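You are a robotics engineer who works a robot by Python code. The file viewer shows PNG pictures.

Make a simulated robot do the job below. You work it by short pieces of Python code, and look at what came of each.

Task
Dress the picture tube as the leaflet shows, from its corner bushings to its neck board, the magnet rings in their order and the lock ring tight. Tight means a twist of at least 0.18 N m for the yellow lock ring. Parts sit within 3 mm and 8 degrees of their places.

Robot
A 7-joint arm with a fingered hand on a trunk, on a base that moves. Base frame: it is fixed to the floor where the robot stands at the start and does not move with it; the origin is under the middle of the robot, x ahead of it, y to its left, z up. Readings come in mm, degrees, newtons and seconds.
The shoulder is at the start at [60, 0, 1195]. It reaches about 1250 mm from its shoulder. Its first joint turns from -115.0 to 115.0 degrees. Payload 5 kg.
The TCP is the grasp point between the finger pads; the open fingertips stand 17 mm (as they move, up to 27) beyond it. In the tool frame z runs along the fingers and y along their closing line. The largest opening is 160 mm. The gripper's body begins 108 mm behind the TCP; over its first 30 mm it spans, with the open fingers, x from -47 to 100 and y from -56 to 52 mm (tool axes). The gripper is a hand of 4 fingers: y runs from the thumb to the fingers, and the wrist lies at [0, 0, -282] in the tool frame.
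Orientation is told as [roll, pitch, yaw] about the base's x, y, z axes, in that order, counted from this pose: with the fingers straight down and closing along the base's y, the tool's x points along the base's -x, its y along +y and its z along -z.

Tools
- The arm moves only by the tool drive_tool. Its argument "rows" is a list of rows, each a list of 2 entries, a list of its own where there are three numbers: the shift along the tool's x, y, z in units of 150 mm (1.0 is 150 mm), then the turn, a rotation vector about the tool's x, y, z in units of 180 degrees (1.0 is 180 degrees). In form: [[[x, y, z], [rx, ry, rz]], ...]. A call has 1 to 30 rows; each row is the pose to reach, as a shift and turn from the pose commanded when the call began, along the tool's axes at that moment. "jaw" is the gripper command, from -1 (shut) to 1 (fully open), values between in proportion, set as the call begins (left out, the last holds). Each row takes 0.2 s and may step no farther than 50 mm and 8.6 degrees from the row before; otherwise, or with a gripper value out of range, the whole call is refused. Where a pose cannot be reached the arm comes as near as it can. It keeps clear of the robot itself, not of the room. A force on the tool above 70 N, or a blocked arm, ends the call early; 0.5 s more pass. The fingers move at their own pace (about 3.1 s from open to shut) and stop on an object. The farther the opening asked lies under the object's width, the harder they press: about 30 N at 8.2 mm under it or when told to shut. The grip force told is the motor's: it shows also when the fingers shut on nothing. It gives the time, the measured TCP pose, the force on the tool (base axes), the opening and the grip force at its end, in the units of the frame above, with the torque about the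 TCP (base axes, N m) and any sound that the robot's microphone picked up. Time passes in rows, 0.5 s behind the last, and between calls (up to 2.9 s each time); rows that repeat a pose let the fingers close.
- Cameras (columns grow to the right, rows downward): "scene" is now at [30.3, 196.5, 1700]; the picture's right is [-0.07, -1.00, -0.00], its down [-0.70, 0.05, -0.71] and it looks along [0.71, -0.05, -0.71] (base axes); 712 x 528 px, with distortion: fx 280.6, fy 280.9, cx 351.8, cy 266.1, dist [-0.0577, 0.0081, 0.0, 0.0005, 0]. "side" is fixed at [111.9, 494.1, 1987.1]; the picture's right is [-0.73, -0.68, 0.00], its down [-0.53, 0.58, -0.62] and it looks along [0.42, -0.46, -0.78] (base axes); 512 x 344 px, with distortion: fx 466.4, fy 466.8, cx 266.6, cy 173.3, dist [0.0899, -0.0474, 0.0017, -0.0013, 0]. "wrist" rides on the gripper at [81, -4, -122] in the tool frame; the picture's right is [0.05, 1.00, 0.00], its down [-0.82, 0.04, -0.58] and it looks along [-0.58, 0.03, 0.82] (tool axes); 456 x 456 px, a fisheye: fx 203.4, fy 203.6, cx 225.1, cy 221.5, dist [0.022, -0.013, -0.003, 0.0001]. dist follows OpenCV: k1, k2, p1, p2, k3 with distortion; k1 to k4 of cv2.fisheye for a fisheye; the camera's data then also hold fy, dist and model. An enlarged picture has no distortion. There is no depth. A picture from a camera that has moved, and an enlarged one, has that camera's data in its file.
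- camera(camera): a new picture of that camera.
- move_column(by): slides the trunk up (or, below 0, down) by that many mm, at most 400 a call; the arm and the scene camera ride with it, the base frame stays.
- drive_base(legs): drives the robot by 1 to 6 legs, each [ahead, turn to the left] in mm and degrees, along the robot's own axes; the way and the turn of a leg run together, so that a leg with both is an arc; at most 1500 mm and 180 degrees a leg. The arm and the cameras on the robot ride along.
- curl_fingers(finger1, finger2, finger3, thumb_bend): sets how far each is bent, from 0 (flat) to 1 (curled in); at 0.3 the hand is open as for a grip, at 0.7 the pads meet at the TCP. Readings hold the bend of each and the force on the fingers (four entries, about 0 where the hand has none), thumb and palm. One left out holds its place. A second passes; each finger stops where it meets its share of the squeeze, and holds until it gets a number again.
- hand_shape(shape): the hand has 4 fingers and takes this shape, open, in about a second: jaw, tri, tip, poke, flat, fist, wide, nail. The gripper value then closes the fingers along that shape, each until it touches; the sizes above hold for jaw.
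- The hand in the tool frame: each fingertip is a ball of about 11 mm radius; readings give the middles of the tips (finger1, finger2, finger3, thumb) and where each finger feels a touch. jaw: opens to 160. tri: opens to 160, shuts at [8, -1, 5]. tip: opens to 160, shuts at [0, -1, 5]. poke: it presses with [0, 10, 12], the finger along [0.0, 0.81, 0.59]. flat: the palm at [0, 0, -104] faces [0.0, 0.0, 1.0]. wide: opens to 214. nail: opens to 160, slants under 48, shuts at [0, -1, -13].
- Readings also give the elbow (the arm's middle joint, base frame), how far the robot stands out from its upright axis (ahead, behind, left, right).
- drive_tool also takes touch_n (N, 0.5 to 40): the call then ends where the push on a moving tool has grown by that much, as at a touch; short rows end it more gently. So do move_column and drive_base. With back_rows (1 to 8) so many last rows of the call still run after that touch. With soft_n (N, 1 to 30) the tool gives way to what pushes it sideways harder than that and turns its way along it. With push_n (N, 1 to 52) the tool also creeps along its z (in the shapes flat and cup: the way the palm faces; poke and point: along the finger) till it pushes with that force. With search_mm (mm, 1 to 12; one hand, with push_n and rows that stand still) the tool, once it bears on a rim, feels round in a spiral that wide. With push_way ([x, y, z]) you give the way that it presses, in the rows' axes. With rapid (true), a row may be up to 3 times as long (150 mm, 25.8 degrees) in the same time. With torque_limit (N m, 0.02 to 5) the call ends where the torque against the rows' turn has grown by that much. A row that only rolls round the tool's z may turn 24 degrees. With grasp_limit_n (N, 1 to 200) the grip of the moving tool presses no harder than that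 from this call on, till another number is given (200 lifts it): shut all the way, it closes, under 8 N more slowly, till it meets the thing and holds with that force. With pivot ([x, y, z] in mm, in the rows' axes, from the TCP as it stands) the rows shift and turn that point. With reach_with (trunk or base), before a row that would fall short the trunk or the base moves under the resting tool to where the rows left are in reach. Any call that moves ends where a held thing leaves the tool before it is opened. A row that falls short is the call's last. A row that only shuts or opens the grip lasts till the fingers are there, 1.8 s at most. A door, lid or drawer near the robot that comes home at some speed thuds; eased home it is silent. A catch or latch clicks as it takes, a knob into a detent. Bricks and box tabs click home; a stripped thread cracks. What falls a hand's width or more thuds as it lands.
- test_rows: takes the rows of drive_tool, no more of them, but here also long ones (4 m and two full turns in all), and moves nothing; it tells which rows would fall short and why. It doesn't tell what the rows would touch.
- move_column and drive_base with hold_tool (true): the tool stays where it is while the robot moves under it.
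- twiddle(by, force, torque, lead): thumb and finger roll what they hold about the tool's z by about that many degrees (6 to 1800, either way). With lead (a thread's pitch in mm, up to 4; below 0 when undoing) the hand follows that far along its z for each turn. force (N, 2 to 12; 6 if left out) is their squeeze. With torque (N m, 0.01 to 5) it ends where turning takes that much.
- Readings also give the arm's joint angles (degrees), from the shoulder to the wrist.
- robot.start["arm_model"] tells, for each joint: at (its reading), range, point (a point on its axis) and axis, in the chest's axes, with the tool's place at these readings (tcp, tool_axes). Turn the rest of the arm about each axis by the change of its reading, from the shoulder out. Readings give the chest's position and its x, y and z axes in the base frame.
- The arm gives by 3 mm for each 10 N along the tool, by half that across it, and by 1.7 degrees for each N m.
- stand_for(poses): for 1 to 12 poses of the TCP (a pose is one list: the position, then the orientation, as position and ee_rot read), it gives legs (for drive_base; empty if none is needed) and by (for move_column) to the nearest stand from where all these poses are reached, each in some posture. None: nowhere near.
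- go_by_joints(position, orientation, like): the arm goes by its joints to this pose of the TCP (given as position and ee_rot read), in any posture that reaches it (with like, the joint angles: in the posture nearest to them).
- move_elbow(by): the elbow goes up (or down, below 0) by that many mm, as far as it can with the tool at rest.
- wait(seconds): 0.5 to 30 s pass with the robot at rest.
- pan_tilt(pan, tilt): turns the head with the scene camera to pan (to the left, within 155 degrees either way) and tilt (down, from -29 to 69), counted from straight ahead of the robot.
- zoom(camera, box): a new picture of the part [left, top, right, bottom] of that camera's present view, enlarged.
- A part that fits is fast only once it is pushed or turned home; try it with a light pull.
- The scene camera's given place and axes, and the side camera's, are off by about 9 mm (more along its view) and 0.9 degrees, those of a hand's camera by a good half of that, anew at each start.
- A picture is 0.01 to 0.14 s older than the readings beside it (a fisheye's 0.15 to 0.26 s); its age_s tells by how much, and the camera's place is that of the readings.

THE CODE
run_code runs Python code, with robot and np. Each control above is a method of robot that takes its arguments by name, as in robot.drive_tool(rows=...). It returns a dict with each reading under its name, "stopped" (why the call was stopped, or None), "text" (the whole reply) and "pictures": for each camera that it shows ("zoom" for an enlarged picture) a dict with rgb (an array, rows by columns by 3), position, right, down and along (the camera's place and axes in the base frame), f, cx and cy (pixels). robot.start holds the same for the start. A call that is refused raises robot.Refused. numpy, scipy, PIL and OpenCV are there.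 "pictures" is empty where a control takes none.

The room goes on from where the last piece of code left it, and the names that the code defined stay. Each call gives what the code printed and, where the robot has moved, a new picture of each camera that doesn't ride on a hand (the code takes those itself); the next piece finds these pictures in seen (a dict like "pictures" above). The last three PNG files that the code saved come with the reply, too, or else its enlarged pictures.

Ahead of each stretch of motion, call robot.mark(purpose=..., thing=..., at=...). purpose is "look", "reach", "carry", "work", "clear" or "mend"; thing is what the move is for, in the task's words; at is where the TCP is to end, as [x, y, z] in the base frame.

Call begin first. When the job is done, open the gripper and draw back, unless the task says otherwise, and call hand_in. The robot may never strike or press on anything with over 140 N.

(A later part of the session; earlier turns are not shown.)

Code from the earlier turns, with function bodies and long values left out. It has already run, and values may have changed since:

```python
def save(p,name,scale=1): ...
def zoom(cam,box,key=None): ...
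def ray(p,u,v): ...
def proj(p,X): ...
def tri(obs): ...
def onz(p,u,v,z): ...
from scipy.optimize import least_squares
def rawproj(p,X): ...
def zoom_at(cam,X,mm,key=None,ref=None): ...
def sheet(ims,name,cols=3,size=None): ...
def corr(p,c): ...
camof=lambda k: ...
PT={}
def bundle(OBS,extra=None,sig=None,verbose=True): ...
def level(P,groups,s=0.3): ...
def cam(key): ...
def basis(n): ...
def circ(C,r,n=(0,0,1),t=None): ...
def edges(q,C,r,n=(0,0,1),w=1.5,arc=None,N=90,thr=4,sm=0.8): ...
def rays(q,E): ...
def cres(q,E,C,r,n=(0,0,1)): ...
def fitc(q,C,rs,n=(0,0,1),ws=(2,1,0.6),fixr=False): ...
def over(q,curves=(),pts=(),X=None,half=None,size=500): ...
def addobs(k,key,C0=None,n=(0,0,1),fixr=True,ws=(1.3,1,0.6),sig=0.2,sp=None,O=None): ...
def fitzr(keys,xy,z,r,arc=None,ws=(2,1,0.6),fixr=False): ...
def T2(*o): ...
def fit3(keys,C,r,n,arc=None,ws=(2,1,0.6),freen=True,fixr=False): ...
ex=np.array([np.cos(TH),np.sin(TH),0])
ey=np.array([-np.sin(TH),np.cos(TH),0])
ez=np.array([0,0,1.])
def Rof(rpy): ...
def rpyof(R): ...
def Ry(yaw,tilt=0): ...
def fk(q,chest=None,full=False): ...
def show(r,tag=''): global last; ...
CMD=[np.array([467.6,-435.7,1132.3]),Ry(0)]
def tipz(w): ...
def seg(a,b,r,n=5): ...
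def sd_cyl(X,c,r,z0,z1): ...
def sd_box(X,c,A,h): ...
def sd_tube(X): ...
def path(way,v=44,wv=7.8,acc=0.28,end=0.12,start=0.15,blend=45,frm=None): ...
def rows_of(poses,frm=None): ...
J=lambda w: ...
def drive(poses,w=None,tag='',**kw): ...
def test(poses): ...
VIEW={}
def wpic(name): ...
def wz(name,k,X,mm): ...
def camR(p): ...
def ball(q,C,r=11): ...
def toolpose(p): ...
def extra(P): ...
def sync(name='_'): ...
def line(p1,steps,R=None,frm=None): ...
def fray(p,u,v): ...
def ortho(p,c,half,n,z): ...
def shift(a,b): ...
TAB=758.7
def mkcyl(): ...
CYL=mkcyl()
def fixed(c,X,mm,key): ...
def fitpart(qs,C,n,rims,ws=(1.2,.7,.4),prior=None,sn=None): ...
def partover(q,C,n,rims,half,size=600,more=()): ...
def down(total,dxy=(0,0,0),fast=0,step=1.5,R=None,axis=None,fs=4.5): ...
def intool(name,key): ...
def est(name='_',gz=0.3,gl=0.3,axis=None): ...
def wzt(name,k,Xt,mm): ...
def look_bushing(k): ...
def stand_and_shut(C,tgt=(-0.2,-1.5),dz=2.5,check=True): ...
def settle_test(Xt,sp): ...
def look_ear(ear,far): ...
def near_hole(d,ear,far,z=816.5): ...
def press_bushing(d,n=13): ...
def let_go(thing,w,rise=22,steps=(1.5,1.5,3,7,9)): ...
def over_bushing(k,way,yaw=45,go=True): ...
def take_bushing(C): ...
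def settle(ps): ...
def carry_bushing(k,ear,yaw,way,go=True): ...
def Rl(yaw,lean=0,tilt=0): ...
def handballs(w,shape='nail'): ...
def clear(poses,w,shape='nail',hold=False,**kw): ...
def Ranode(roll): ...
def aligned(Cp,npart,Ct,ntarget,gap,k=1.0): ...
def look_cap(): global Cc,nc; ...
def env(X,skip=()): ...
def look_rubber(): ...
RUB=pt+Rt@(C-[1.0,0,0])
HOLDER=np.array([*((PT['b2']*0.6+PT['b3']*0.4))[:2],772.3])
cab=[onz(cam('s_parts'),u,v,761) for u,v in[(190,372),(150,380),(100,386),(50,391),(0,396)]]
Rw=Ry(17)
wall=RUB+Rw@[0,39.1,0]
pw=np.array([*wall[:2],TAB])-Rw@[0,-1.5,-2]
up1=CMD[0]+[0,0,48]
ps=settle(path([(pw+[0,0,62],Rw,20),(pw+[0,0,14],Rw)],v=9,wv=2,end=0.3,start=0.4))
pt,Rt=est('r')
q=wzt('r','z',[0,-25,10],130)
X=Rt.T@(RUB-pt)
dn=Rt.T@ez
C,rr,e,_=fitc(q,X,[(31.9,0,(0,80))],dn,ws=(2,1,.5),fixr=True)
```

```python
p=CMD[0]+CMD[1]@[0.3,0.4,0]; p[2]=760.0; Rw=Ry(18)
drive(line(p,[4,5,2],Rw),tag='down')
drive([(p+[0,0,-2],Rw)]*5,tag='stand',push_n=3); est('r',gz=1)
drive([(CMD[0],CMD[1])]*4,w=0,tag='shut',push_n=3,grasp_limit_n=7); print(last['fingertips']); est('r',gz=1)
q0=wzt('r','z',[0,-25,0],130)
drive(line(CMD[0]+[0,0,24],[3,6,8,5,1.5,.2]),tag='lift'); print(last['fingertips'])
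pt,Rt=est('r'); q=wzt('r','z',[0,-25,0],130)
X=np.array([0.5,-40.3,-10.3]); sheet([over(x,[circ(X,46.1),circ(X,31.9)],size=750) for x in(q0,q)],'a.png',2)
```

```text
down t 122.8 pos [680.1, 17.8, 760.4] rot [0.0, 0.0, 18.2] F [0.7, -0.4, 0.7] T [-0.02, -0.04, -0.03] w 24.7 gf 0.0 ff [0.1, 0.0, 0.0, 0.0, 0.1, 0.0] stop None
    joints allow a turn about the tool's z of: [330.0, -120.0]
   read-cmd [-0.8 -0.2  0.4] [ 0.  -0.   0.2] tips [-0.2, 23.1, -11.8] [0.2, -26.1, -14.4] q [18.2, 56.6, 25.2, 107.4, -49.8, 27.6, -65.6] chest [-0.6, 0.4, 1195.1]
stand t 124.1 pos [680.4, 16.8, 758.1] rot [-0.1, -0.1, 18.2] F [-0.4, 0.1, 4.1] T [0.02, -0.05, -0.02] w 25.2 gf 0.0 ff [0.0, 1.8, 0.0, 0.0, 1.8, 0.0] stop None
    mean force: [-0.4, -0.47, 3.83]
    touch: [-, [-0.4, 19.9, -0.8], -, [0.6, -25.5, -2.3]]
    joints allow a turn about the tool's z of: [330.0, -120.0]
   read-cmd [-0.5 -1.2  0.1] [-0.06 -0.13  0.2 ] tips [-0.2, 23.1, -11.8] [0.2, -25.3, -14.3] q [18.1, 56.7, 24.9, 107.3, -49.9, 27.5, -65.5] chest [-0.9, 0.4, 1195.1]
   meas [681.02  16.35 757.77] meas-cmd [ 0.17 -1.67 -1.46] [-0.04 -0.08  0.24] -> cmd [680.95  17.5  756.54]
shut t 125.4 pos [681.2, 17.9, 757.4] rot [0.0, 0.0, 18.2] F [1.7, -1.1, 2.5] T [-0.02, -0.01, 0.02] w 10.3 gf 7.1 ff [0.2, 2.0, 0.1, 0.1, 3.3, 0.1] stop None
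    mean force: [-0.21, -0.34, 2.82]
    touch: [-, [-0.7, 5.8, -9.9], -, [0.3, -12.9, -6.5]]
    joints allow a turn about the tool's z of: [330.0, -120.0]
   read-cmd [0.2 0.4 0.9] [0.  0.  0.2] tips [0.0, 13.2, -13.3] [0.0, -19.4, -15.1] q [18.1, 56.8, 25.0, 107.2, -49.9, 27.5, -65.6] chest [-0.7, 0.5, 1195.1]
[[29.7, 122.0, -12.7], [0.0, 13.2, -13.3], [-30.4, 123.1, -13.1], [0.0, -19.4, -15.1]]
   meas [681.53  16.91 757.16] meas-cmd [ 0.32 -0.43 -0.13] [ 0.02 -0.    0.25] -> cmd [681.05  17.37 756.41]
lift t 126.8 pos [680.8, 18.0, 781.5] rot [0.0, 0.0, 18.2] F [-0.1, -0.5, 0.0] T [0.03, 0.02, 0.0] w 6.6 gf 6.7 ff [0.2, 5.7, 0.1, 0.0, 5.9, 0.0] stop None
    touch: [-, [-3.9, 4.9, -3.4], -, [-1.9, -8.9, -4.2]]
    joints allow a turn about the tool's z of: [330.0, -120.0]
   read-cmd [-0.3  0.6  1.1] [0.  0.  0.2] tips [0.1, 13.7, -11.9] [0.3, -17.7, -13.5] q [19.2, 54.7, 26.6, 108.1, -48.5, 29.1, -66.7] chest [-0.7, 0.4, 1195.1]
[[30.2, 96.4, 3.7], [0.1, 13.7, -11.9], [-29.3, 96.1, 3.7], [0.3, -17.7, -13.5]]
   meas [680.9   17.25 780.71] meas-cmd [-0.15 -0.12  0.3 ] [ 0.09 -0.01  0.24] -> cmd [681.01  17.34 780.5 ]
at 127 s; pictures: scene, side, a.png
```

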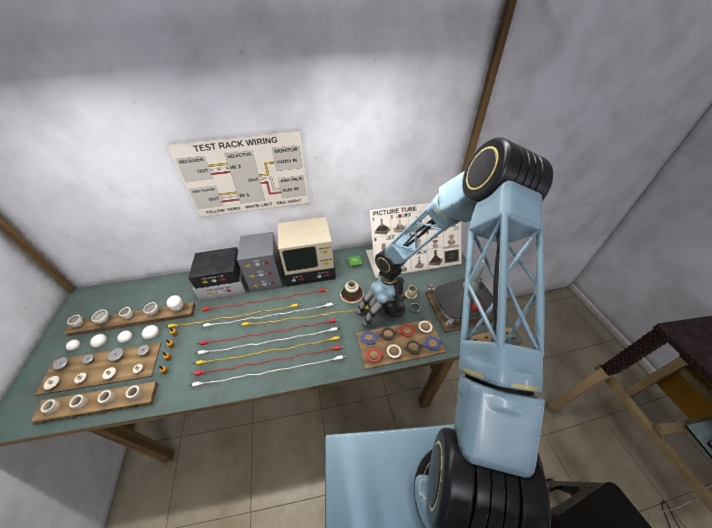

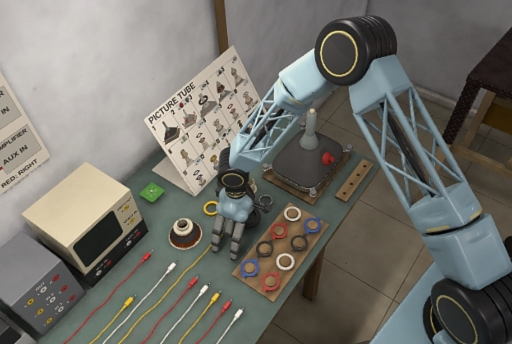

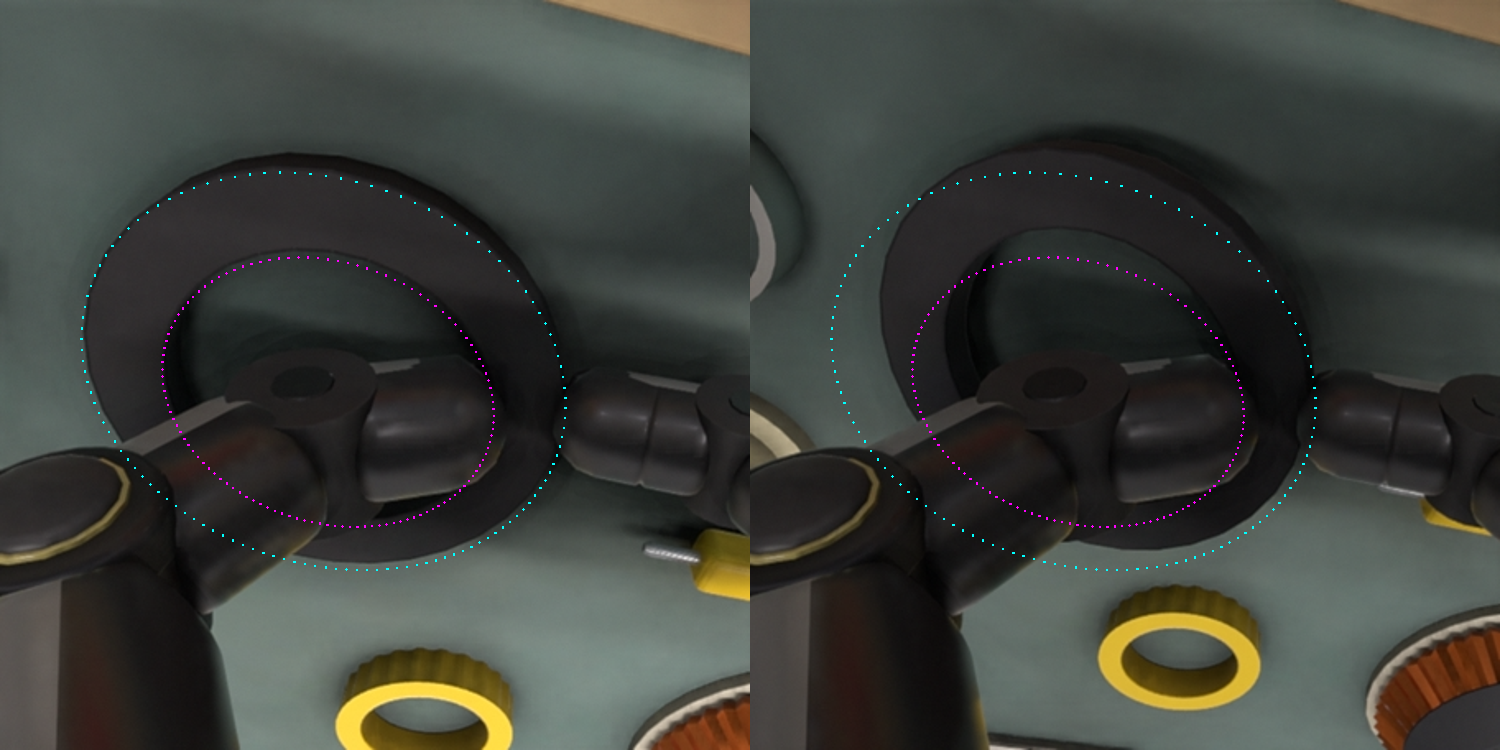

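```python
def bright(q,k=2.5):
    qq=dict(q); qq['rgb']=np.clip(q['rgb'].astype(float)*k,0,255).astype(np.uint8); return qq
qq=bright(q)
RR=[(46.1,0,(-70,45)),(46.1,0,(185,18)),(31.9,0,(20,55)),(46.1,-8,(30,30))]
best=None
for tl in(10,15,20):
    n0=np.array([0,-np.sin(np.radians(tl)),-np.cos(np.radians(tl))]); C0=np.array([0,-2,-9.5])+39*np.array([0,-np.cos(np.radians(tl)),np.sin(np.radians(tl))])
    for sg in(1,-1):
        rr_=[(r,dz,(a[0]*sg,a[1])) for r,dz,a in RR]
        C,n,e=fitpart([qq],C0,n0,rr_,ws=(3,2,1,.6)); print(tl,sg,C.round(1),n.round(3),round(e,3))
        if best is None or e<best[2]: best=(C,n,e,rr_)
C,n,e,rr_=best
low=(pt+(circ(C-8*n,46,n))@Rt.T); print('lowest',low[np.argmin(low[:,2])],'tilt',np.degrees(np.arccos(-n[2])))
partover(qq,C,n,rr_,60,800).save('a.png')
a=fixed('side',RUB,150,'d14'); b=fixed('scene',RUB,150,'s14'); sheet([over(bright(cam(k),1.5),[pt+circ(C,46.1,n)@Rt.T],size=750) for k in('d14','s14')],'b.png',2)
```

```text
10 1 [  1.2 -41.   -1.2] [ 0.072 -0.139 -0.988] 0.115
10 -1 [  0.7 -41.   -0.8] [ 0.089 -0.158 -0.983] 0.174
15 1 [  0.4 -40.6   2. ] [ 0.046 -0.239 -0.97 ] 0.121
15 -1 [  0.4 -41.    3.2] [-0.016 -0.158 -0.987] 0.175
20 1 [ -0.2 -39.6   5. ] [-0.017 -0.295 -0.955] 0.161
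20 -1 [  1.8 -38.2   3.1] [-0.094 -0.305 -0.948] 0.225
lowest [685.7669 -65.5653 766.4513] tilt 9.03131640909811
at 127 s; pictures: a.png, b.png
```

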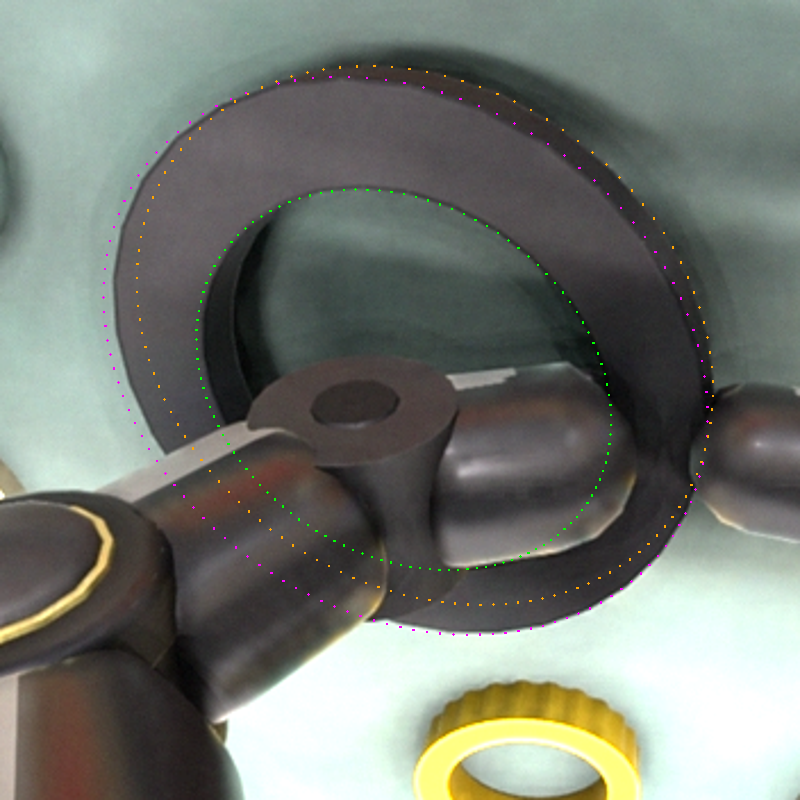

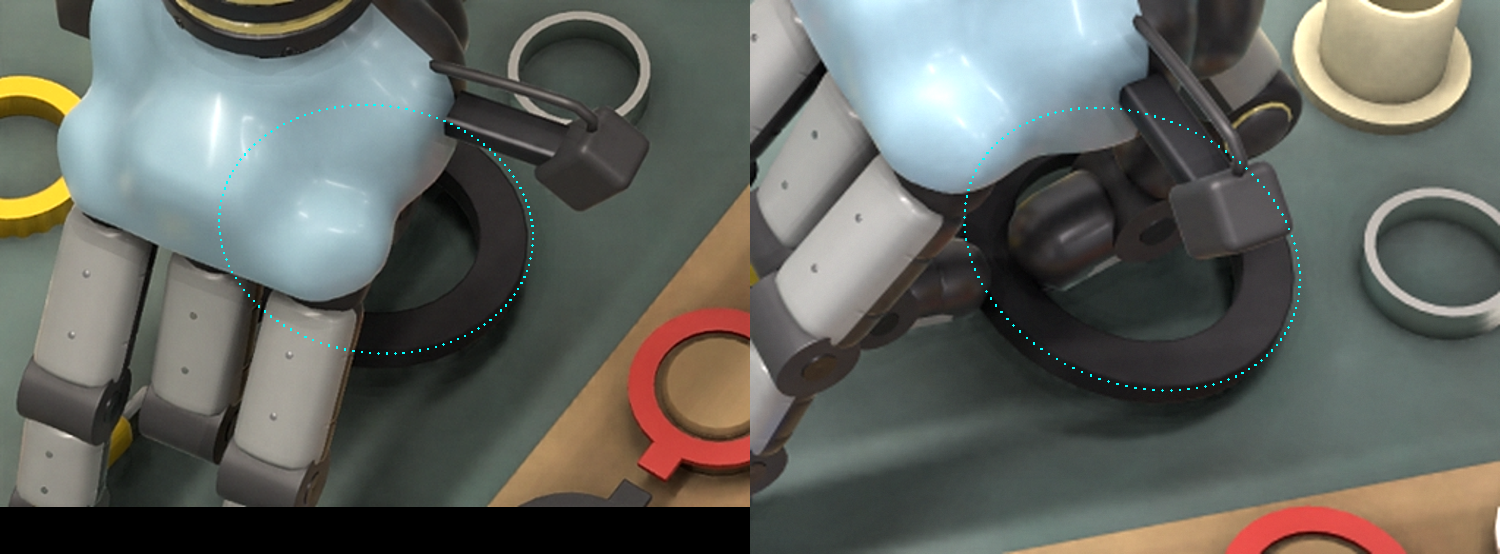

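```python
def uncrop(q,X,half,size,pts):
    u,v=proj(q,X);h=half*q['f']/((np.array(X)-q['position'])@q['along']);x0,y0=int(u-h),int(v-h);sc=size/(int(2*h)+1)
    return np.array(pts,float)/sc+[x0,y0]-0.5
Eo=uncrop(qq,C,60,800,[(115,280),(122,215),(150,165),(190,125),(250,95),(340,77),(430,88),(500,115),(560,152),(130,375),(165,450),(400,622),(480,633),(560,620),(620,590),(670,535)])
Ei=uncrop(qq,C,60,800,[(203,320),(215,275),(250,225),(300,197),(360,188),(430,197),(500,228),(210,385)])
Eb=uncrop(qq,C,60,800,[(232,320),(240,270),(238,380)])
def f(x):
    nn=np.array([x[3],x[4],-1]);nn/=np.linalg.norm(nn)
    return np.concatenate([cres(qq,Eo,x[:3],46.1,nn),cres(qq,Ei,x[:3],31.9,nn),cres(qq,Eb,x[:3]-8*nn,31.9,nn)])
s=least_squares(f,[0,-40,2,0,-.25],loss='soft_l1',f_scale=.2); C2=s.x[:3]; n2=np.array([*s.x[3:],-1]); n2/=np.linalg.norm(n2)
low=(pt+(circ(C2-8*n2,46,n2))@Rt.T); print(C2,n2,np.abs(s.fun).mean(),'lowest',low[np.argmin(low[:,2])],'tilt',np.degrees(np.arccos(-n2[2])))
for nm,t in(('finger nail',[-3.9,4.9,-3.4]),('thumb nail',[-1.9,-8.9,-4.2])):
    v=np.array(t)-C2; print(nm,'below top',-v@n2,'radius',np.linalg.norm(v-n2*(v@n2)))
over(qq,[circ(C2,46.1,n2),circ(C2,31.9,n2),circ(C2-8*n2,31.9,n2)],[],C,60,800).save('a.png')
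```

```text
[  0.9917 -41.0917   0.0328] [ 0.0779 -0.1701 -0.9823] 0.19352693146141303 lowest [688.2757 -65.4271 763.8502] tilt 10.782475484850849
finger nail below top 4.8322076073347064 radius 46.12590467978656
thumb nail below top 1.5431316138132798 radius 32.560755232004595
at 127 s; pictures: a.png
```

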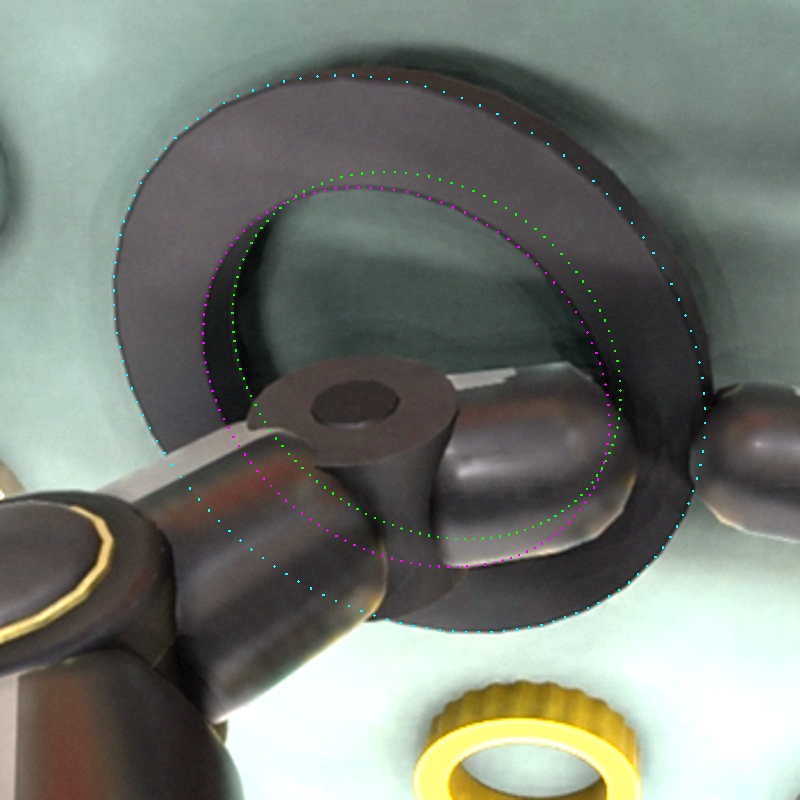

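```python
ctr=(PT['black1']+PT['red1'])/2+67*ex
R1=Ry(0); p1=ctr-R1@[C2[0],C2[1],0]; p1[2]=777
ps=path([(CMD[0]+[-4,1,6],None,5),(p1+[4,-1,9],R1,5),(p1,R1)],v=9,wv=3,start=0.25,end=0.2,acc=0.25)
HR=[(*x,4) for x in circ(C2-4*n2,42.1,n2)[::5]]
print(len(ps),clear(ps,10,held=HR,skip=['rubber'],n=6))
robot.mark(purpose='mend',thing='rubber ring',at=p1.round().tolist())
r=drive(ps,tag='to edge',touch_n=None) if False else drive(ps,tag='to edge')
pt,Rt=est('r'); q=wzt('r','z',[0,-30,0],150); over(bright(q),[circ(C2,46.1,n2),circ(C2,31.9,n2)],size=900).save('a.png')
```

```text
11 [(-3.3, 'held', 'ringboard', 10), (1.3, 'idle', 'table', 10), (2.5, 'held', 'table', 10), (3.0, 'idle', 'cable1', 10), (4.9, 'held', 'black1', 10), (6.5, 'held', 'red1', 10)]
to edge t 129.4 pos [646.1, 37.0, 777.8] rot [-0.2, 0.0, 0.1] F [-0.1, -0.4, -0.7] T [-0.04, -0.01, -0.01] w 5.9 gf 6.9 ff [0.0, 5.4, 0.0, 0.0, 6.2, 0.0] stop None
    touch: [-, [-4.3, 4.3, -2.0], -, [-1.7, -8.4, -3.0]]
    joints allow a turn about the tool's z of: [320.0, -140.0]
   read-cmd [-0.6  1.3  0.8] [-0.2 -0.   0.1] tips [0.0, 13.9, -10.5] [0.3, -17.7, -13.5] q [12.8, 51.7, 20.0, 113.1, -44.3, 22.9, -48.2] chest [-0.6, 0.6, 1195.1]
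   meas [645.83  36.09 777.53] meas-cmd [-0.9   0.42  0.53] [-0.2  -0.06  0.08] -> cmd [646.46  35.8  777.16]
at 129 s; pictures: scene, side, a.png
```

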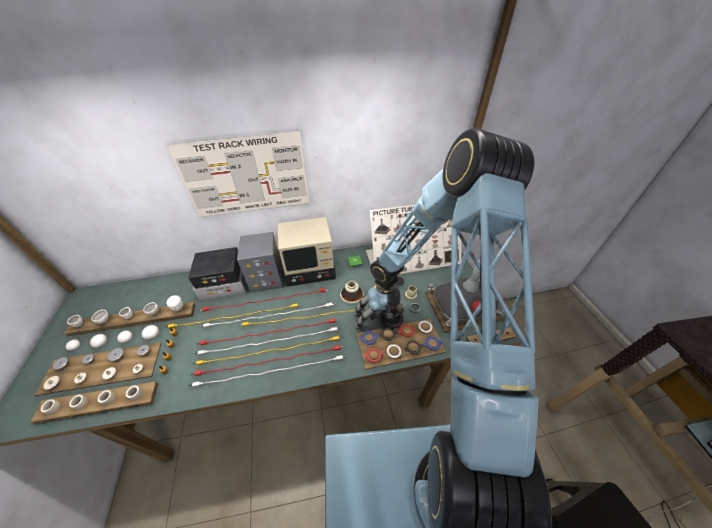

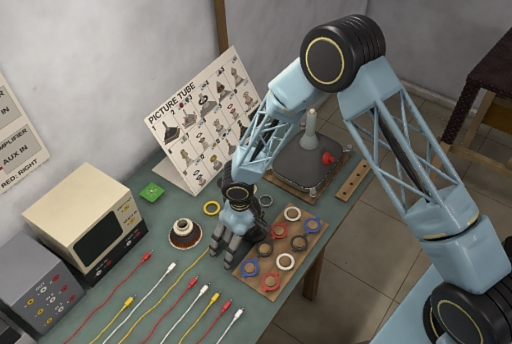

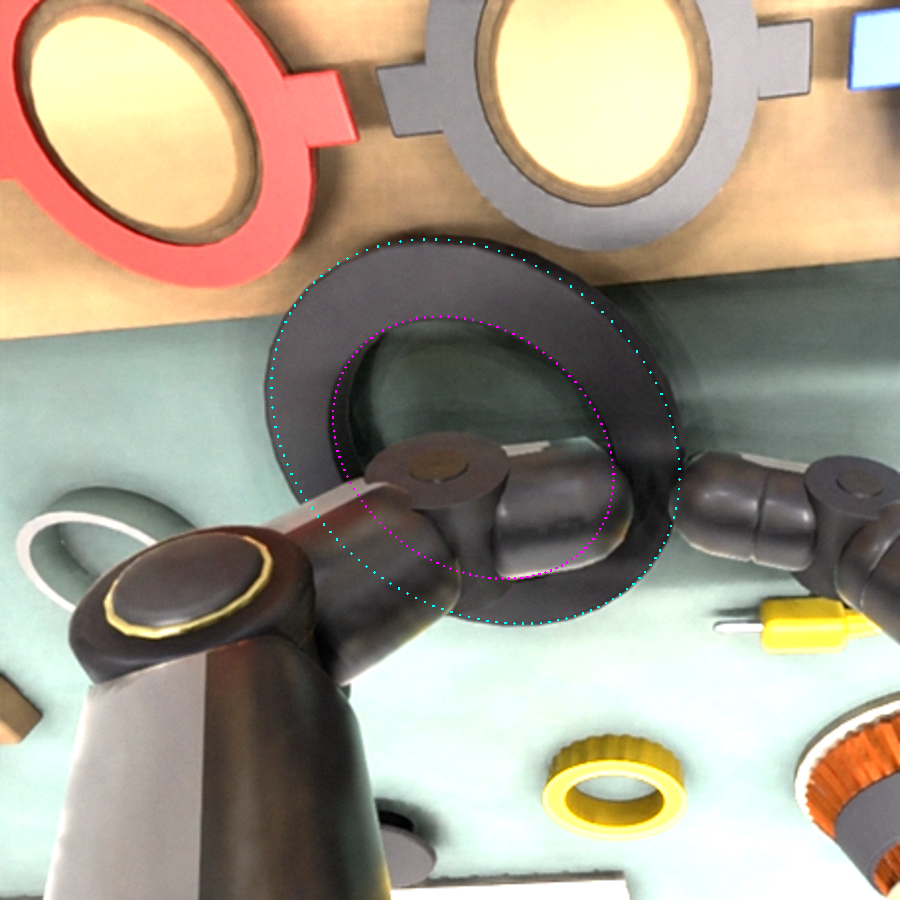

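```python
p0=CMD[0].copy()
drive([(p0+[0,0,-2],CMD[1]),(p0+[0,0,-3],CMD[1]),(p0+[0,0,-3],CMD[1]),(p0+[0,0,4],CMD[1]),(p0+[0,0,15],CMD[1])],w=24,tag='let down',grasp_limit_n=30)
Rg=Ry(7.7); pg=ctr-Rg@[0,-1,0]; pg[2]=795
ps=settle(path([(CMD[0]+[0,-8,16],None,12),(pg+[0,0,14],Rg,8),(pg,Rg)],v=10,wv=2,start=0.6,end=0.2))
print(len(ps))
drive(ps,w=104,tag='over rubber'); print(last['fingertips'],last['bend'])
pt,Rt=est('r'); q=wzt('r','z',[0,-1.5,20],170); qq=bright(q,2)
nW=ez*np.cos(.079)+ex*np.sin(.079); X=Rt.T@(np.array([*ctr[:2],770.3])-pt)
C,n,e=fitpart([qq],X,Rt.T@nW,[(46.1,0,(180,60)),(31.9,0,(0,80))],ws=(4,2,1,.5)); print('ring',C,n,e,'expected',X,Rt.T@nW)
over(qq,[circ(C,46.1,n),circ(C,31.9,n)]+[ball(q,np.array(last['fingertips'][i])) for i in(1,3)],size=900).save('a.png')
```

```text
let down t 130.9 pos [645.9, 37.5, 792.3] rot [-0.2, 0.0, 0.1] F [0.3, -0.4, -0.3] T [-0.02, 0.01, 0.01] w 23.0 gf 0.0 ff [0.1, 0.0, 0.1, 0.1, 0.1, 0.0] stop None
    joints allow a turn about the tool's z of: [320.0, -140.0]
   read-cmd [-0.6  1.7  0.1] [-0.16  0.01  0.08] tips [0.1, 22.3, -10.7] [0.1, -25.4, -14.1] q [13.6, 50.3, 21.1, 113.6, -43.5, 24.0, -49.0] chest [-0.6, 0.5, 1195.1]
10
over rubber t 133.1 pos [647.1, -3.3, 796.1] rot [-0.3, -0.2, 7.8] F [-0.5, -0.1, 0.0] T [0.0, -0.01, -0.01] w 99.4 gf 0.1 ff [0.1, 0.0, 0.0, 0.0, 0.0, 0.0] stop None
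    joints allow a turn about the tool's z of: [330.0, -130.0]
   read-cmd [1.5 1.1 1.1] [-0.27 -0.24  0.1 ] tips [-0.2, 61.9, 5.6] [0.1, -64.3, 3.8] q [19.0, 50.3, 23.0, 114.0, -46.1, 24.8, -58.4] chest [-0.6, 0.4, 1195.1]
[[29.7, 124.4, -15.0], [-0.2, 61.9, 5.6], [-29.5, 125.0, -14.6], [0.1, -64.3, 3.8]] [0.02, 0.44, 0.01, 0.46]
   meas [646.4   -4.16 795.24] meas-cmd [0.8  0.27 0.24] [-0.23 -0.2   0.13] -> cmd [645.84  -4.34 795.07]
ring [ 0.5586  0.8911 24.4613] [-0.098  -0.0015 -0.9952] 0.06011198405319951 expected [ 0.602  -1.0063 24.8606] [-0.0814 -0.004  -0.9967]
at 133 s; pictures: scene, side, a.png
```

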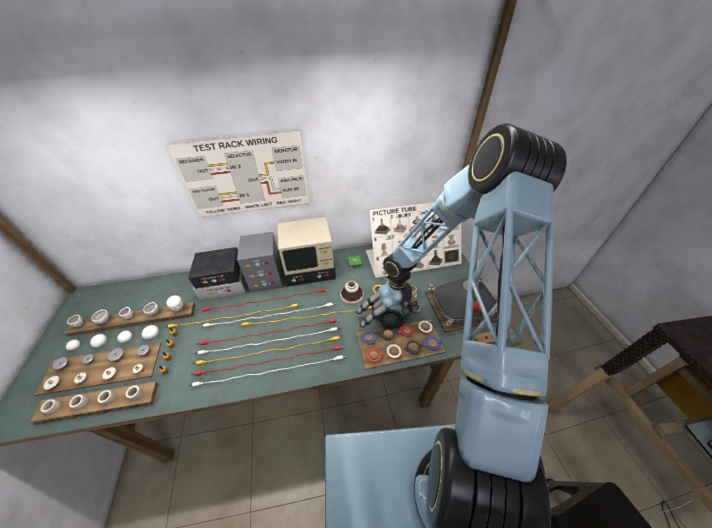

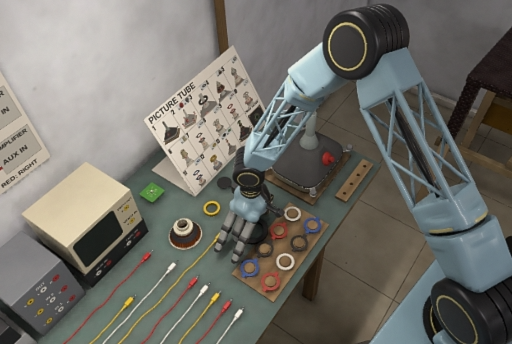

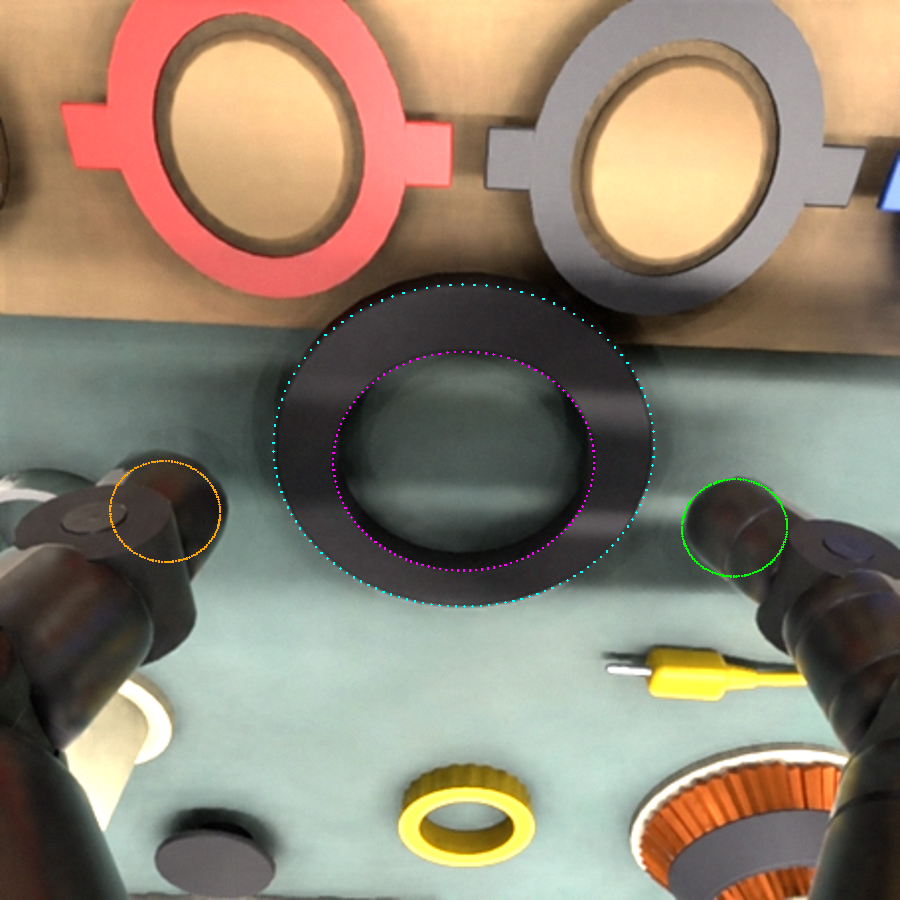

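```python
robot.mark(purpose='reach',thing='rubber ring',at=[646,-3,777])
p=CMD[0]+CMD[1]@[0.2,1.9,0]; p[2]=778.5; R=Rl(7.7,0.6)
drive(line(p,[4,6,5,1.5],R),tag='down')
drive([(p+[0,0,-1.5],R)]*4,tag='stand',push_n=3); est('r',gz=1)
drive([(CMD[0],CMD[1])]*5,w=0,tag='shut',push_n=2,grasp_limit_n=6); print(last['fingertips'])
def look_rubber(X,n0,ws=(3,1.5,.8,.5)):
    q=wzt('r','z',[0,-1.5,10],150); qq=bright(q,2)
    C,n,e=fitpart([qq],X,n0,[(46.1,0,(180,60)),(31.9,0,(0,80))],ws=ws); print('ring',C,n,e)
    over(qq,[circ(C,46.1,n),circ(C,31.9,n)],size=800).save('a.png'); return C,n
est('r',gz=1); Cr,nr=look_rubber([0.3,-1,6],[-.09,0,-1])
```

```text
down t 134.2 pos [644.7, -2.3, 779.3] rot [0.4, 0.3, 7.8] F [0.0, -0.8, -0.4] T [0.01, 0.02, 0.01] w 99.4 gf 0.0 ff [0.0, 0.1, 0.1, 0.0, 0.1, 0.1] stop None
    joints allow a turn about the tool's z of: [330.0, -130.0]
   read-cmd [-0.7  0.2  0.8] [-0.24  0.27  0.1 ] tips [-0.2, 61.9, 5.6] [0.1, -64.3, 3.8] q [18.7, 52.2, 22.4, 113.2, -46.4, 24.1, -58.4] chest [-0.6, 0.3, 1195.1]
stand t 135.5 pos [645.4, -1.8, 778.3] rot [0.5, 0.2, 7.9] F [0.0, -1.4, 4.0] T [0.11, 0.01, 0.0] w 102.0 gf 0.0 ff [0.0, 2.6, 0.0, 0.1, 0.6, 0.0] stop None
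    mean force: [-0.18, -0.75, 3.7]
    touch: [-, [-1.7, 65.3, 18.6], -, [-3.2, -72.1, 17.5]]
    joints allow a turn about the tool's z of: [330.0, -130.0]
   read-cmd [0.  0.7 1.3] [-0.13  0.18  0.2 ] tips [-0.2, 61.9, 5.6] [0.1, -64.3, 3.8] q [18.9, 52.4, 22.5, 113.2, -46.5, 23.9, -58.6] chest [-0.8, 0.5, 1195.1]
   meas [644.96  -2.28 777.63] meas-cmd [-0.42  0.43 -0.57] [-0.09  0.19  0.23] -> cmd [645.26  -2.36 776.43]
shut t 137.0 pos [645.2, -1.4, 778.1] rot [0.5, 0.2, 7.9] F [0.2, 0.5, 2.2] T [0.1, -0.01, 0.01] w 86.3 gf 5.6 ff [0.0, 3.4, 0.1, 0.0, 1.5, 0.0] stop None
    mean force: [-0.12, 0.34, 2.74]
    touch: [-, [-1.3, 50.2, 12.9], -, [-0.7, -48.0, 7.7]]
    joints allow a turn about the tool's z of: [330.0, -130.0]
   read-cmd [-0.1  1.   1.7] [-0.13  0.18  0.2 ] tips [0.3, 52.9, 5.7] [-0.2, -57.0, 4.4] q [18.7, 52.3, 22.4, 113.2, -46.4, 23.9, -58.5] chest [-0.8, 0.5, 1195.1]
[[29.7, 124.4, -15.0], [0.3, 52.9, 5.7], [-29.5, 125.0, -14.6], [-0.2, -57.0, 4.4]]
   meas [644.55  -1.7  777.44] meas-cmd [-0.74  0.59  0.36] [-0.1   0.18  0.18] -> cmd [645.04  -2.18 776.78]
ring [-0.6219 -1.0782  6.3832] [-0.0874  0.0111 -0.9961] 0.057584230857918604
at 137 s; pictures: scene, side, a.png
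```

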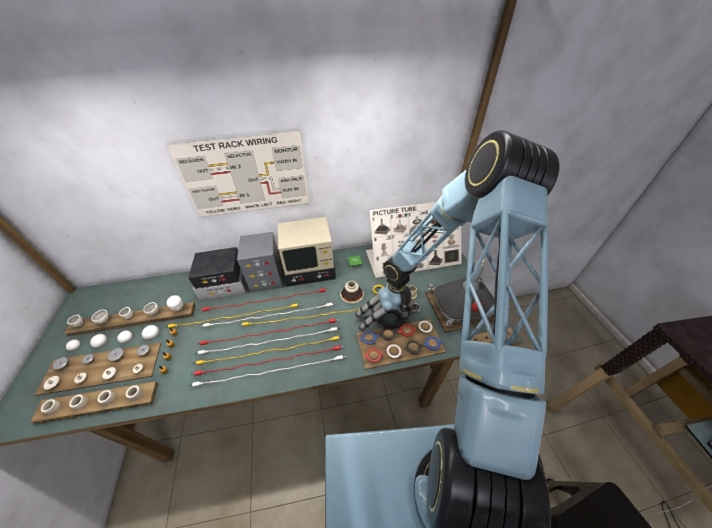

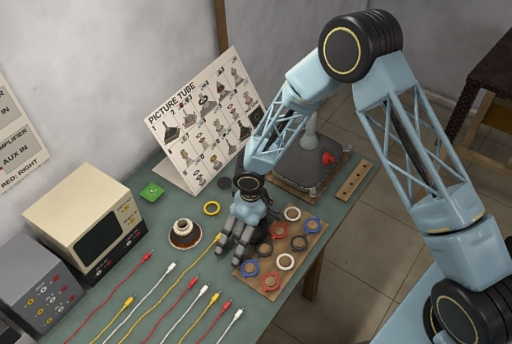

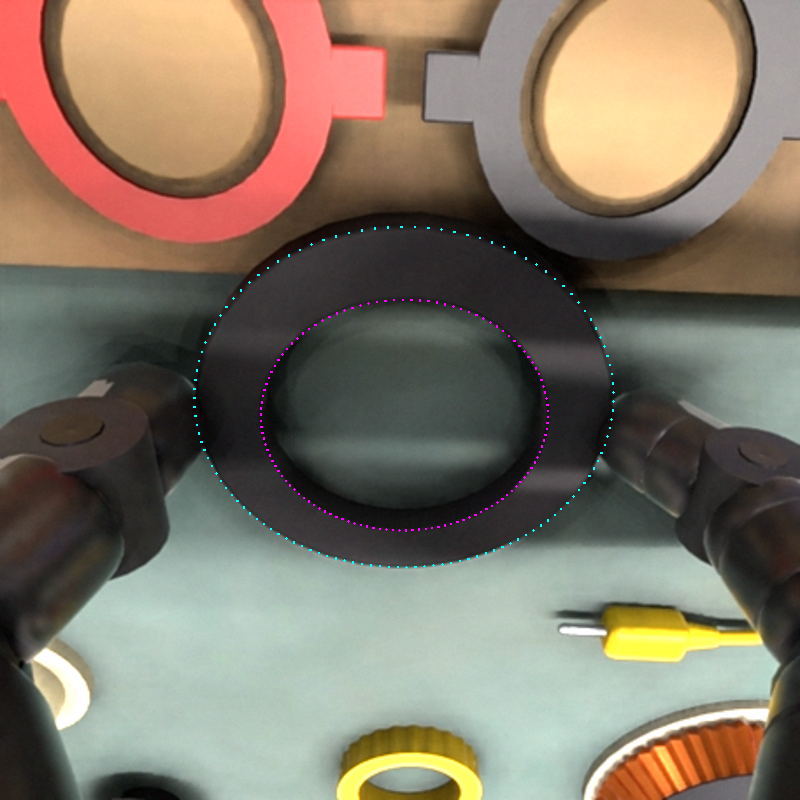

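```python
robot.mark(purpose='carry',thing='rubber ring',at=[687,-307,895])
drive(line(CMD[0]+[0,0,20],[1,3,6,7,2.5,.5]),tag='lift'); print(last['fingertips'])
est('r',gz=1 if last['stopped'] else .3); Cr,nr=look_rubber(Cr,nr)
```

```text
lift t 138.7 pos [645.5, -1.7, 798.3] rot [0.4, 0.2, 7.9] F [1.2, -0.1, -0.9] T [-0.02, 0.01, 0.01] w 99.4 gf 6.1 ff [0.0, 5.5, 0.0, 0.0, 5.4, 0.0] stop None
    touch: [-, [0.1, 44.0, 6.5], -, [-0.1, -45.0, 5.2]]
    joints allow a turn about the tool's z of: [330.0, -130.0]
   read-cmd [0.5 0.5 1.5] [-0.21  0.14  0.16] tips [0.5, 52.4, 5.8] [-0.5, -56.1, 3.8] q [19.8, 50.5, 23.8, 113.8, -45.3, 25.5, -59.4] chest [-0.6, 0.4, 1195.1]
[[30.3, 95.0, 4.2], [0.5, 52.4, 5.8], [-29.7, 96.0, 4.6], [-0.5, -56.1, 3.8]]
   meas [645.89  -2.43 796.85] meas-cmd [ 0.85 -0.25  0.07] [-0.23  0.18  0.21] -> cmd [645.29  -2.26 796.8 ]
ring [-1.0599 -0.5977  6.5796] [-0.0787  0.0235 -0.9966] 0.041695536632718154
at 139 s; pictures: scene, side, a.png
```

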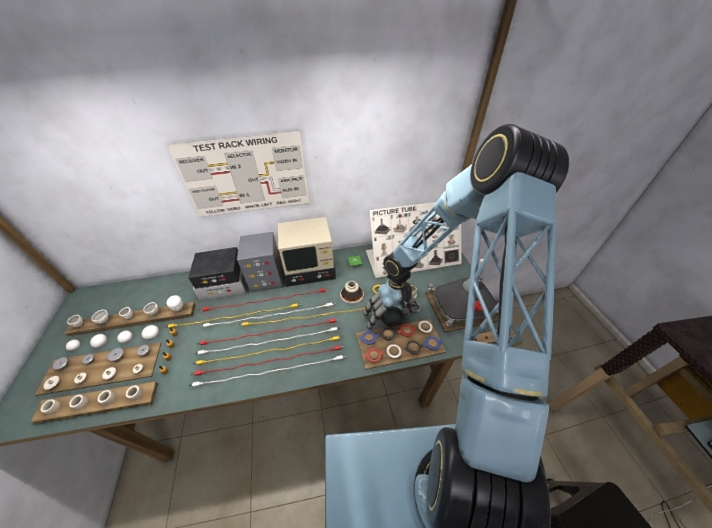

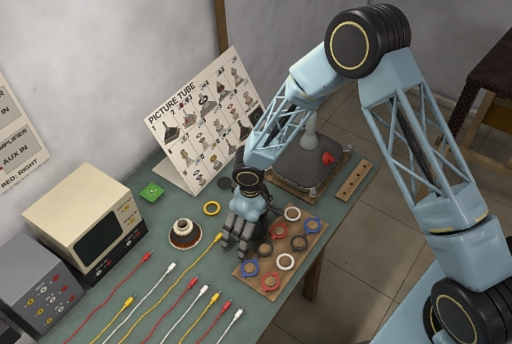

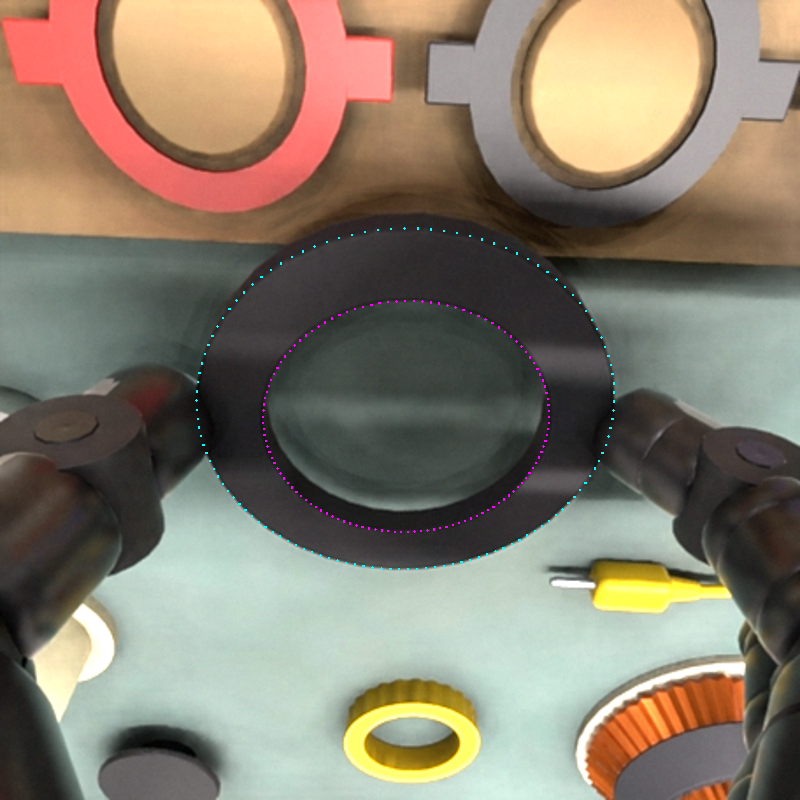

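```python
NK=PT['neck top'].copy()
Pc=np.array([-0.8,-0.7,6.5]); HR=[(*x,4.2) for x in circ(Cr-4*nr,42,nr)[::4]]+[(*x,4.2) for x in circ(Cr-4*nr,36,nr)[::5]]
def at(z,R,P,xy=None): return np.array([*(NK if xy is None else xy)[:2],z])-R@P
CYL.pop('rubber')
R1=Rl(7.7,1.3,-12); R2=Rl(7.7,1.3,-35)
ps=settle(path([(CMD[0]+[0,-5,120],None,70),(at(1095,R1,Pc)+[-12,75,0],R1,60),(at(1095,R1,Pc),R1,20),(at(1055,R1,Pc),R1)],v=38,acc=0.2,start=0.15,end=0.06))
print(len(ps),clear(ps,92,held=HR,n=4))
ps2=path([(at(1000,Rl(7.7,1.3,-22),Pc),Rl(7.7,1.3,-22)),(at(950,R2,Pc),R2),(at(925,R2,Pc),R2)],frm=ps[-1],v=20,wv=4)
print(len(ps2),clear(ps2,92,held=HR,n=4)); print(clear((at(894,R2,Pc),R2),92,hold=True,n=6)); print(clear((at(894,R2,Pc),R2),102,n=6))
print(robot.test_rows(rows=rows_of(ps[::2]+ps2[::2]+[(at(894,R2,Pc),R2)]))['text'])
```

```text
21 [(12.0, 'idle', 'blue1', 0), (14.0, 'held', 'black1', 0), (15.6, 'held', 'red1', 0), (21.1, 'idle', 'ringboard', 0)]
12 [(0.5, 'held', 'cone2', 10), (5.9, 'held', 'cone', 11), (9.9, 'held', 'neck', 8), (10.8, 'held', 'tube', 11)]
[(2.9, 'pinch', 'tube', 0), (14.0, 'fingers', 'tube', 0), (14.3, 'palm', 'neck', 0), (16.0, 'pinch', 'cone', 0), (19.7, 'idle', 'tube', 0), (21.3, 'palm', 'spigot', 0)]
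[(6.4, 'pinch', 'tube', 0), (14.3, 'palm', 'neck', 0), (17.6, 'fingers', 'tube', 0), (21.0, 'pinch', 'cone', 0), (21.3, 'palm', 'spigot', 0), (26.7, 'pinch', 'cone2', 0)]
every row is in reach
fingertips at the last pose, as now bent (base frame): [[646.0, -215.0, 880.0], [677.0, -255.0, 896.0], [695.0, -209.0, 914.0], [692.0, -362.0, 895.0]]
at 139 s; pictures: scene, side
```

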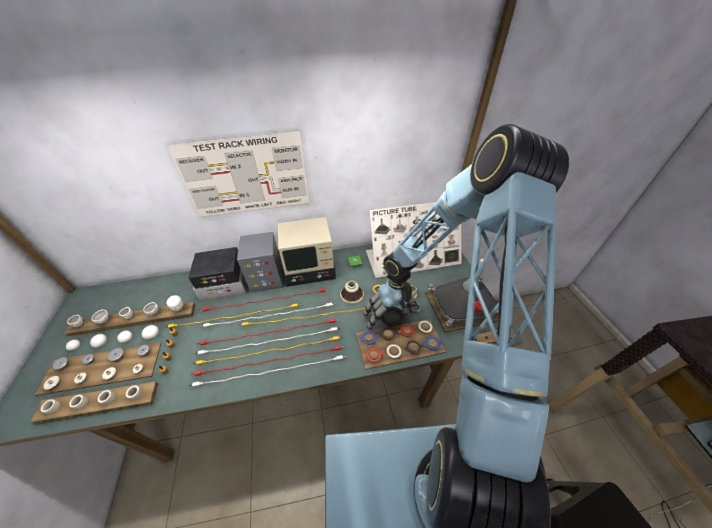

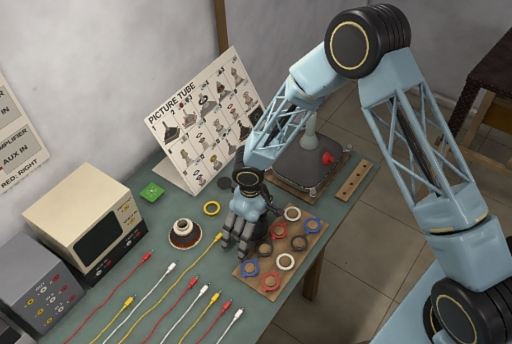

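```python
drive(ps,tag='over neck')
pt,Rt=est('r'); Cr,nr=look_rubber(Cr,nr,ws=(1.5,.8,.5)); dn=Rt.T@ez
X=Rt.T@(NK-pt); q=wzt('r','n',X-dn*8,55)
C,rr,e,_=fitc(q,X,[(6.85,0,(180,85))],dn,ws=(2,1,.5,.3)); print('spigot',C,rr,e,'expected',X)
over(q,[circ(C,rr[0],dn),circ(C-dn*14,14.5,dn),circ(C-dn*18,14.5,dn)],size=800).save('b.png')
d=C-Cr; print('ring centre off the axis',d-dn*(d@dn))
```

```text
over neck t 143.0 pos [683.6, -306.9, 1061.1] rot [1.2, -12.3, 7.7] F [-0.7, -0.5, 0.3] T [-0.02, -0.01, 0.0] w 99.5 gf 5.8 ff [0.0, 5.2, 0.0, 0.0, 5.4, 0.1] stop None
    touch: [-, [-0.7, 42.1, 6.8], -, [0.2, -44.6, 5.1]]
    joints allow a turn about the tool's z of: [340.0, -90.0]
   read-cmd [-1.5 -0.4 -0.1] [-0.06 -0.31 -0.02] tips [0.5, 52.4, 5.8] [-0.5, -56.1, 3.8] q [63.7, 36.9, 46.7, 103.1, -27.5, 42.7, -104.3] chest [-0.7, 0.3, 1195.1]
   meas [ 683.21 -307.62 1060.15] meas-cmd [-1.9  -1.1  -1.06] [ 0.   -0.21  0.02] -> cmd [ 684.55 -306.85 1060.89]
ring [-1.117  -1.0049  6.2518] [-0.0801  0.0323 -0.9963] 0.04779887750386587
spigot [ 3.5742 -1.219  33.8397] [np.float64(6.039678636348975)] 0.10666313331019833 expected [ 3.727  -0.8064 33.8166]
ring centre off the axis [-1.1795  0.4294  0.2635]
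at 143 s; pictures: scene, side, a.png, b.png
```

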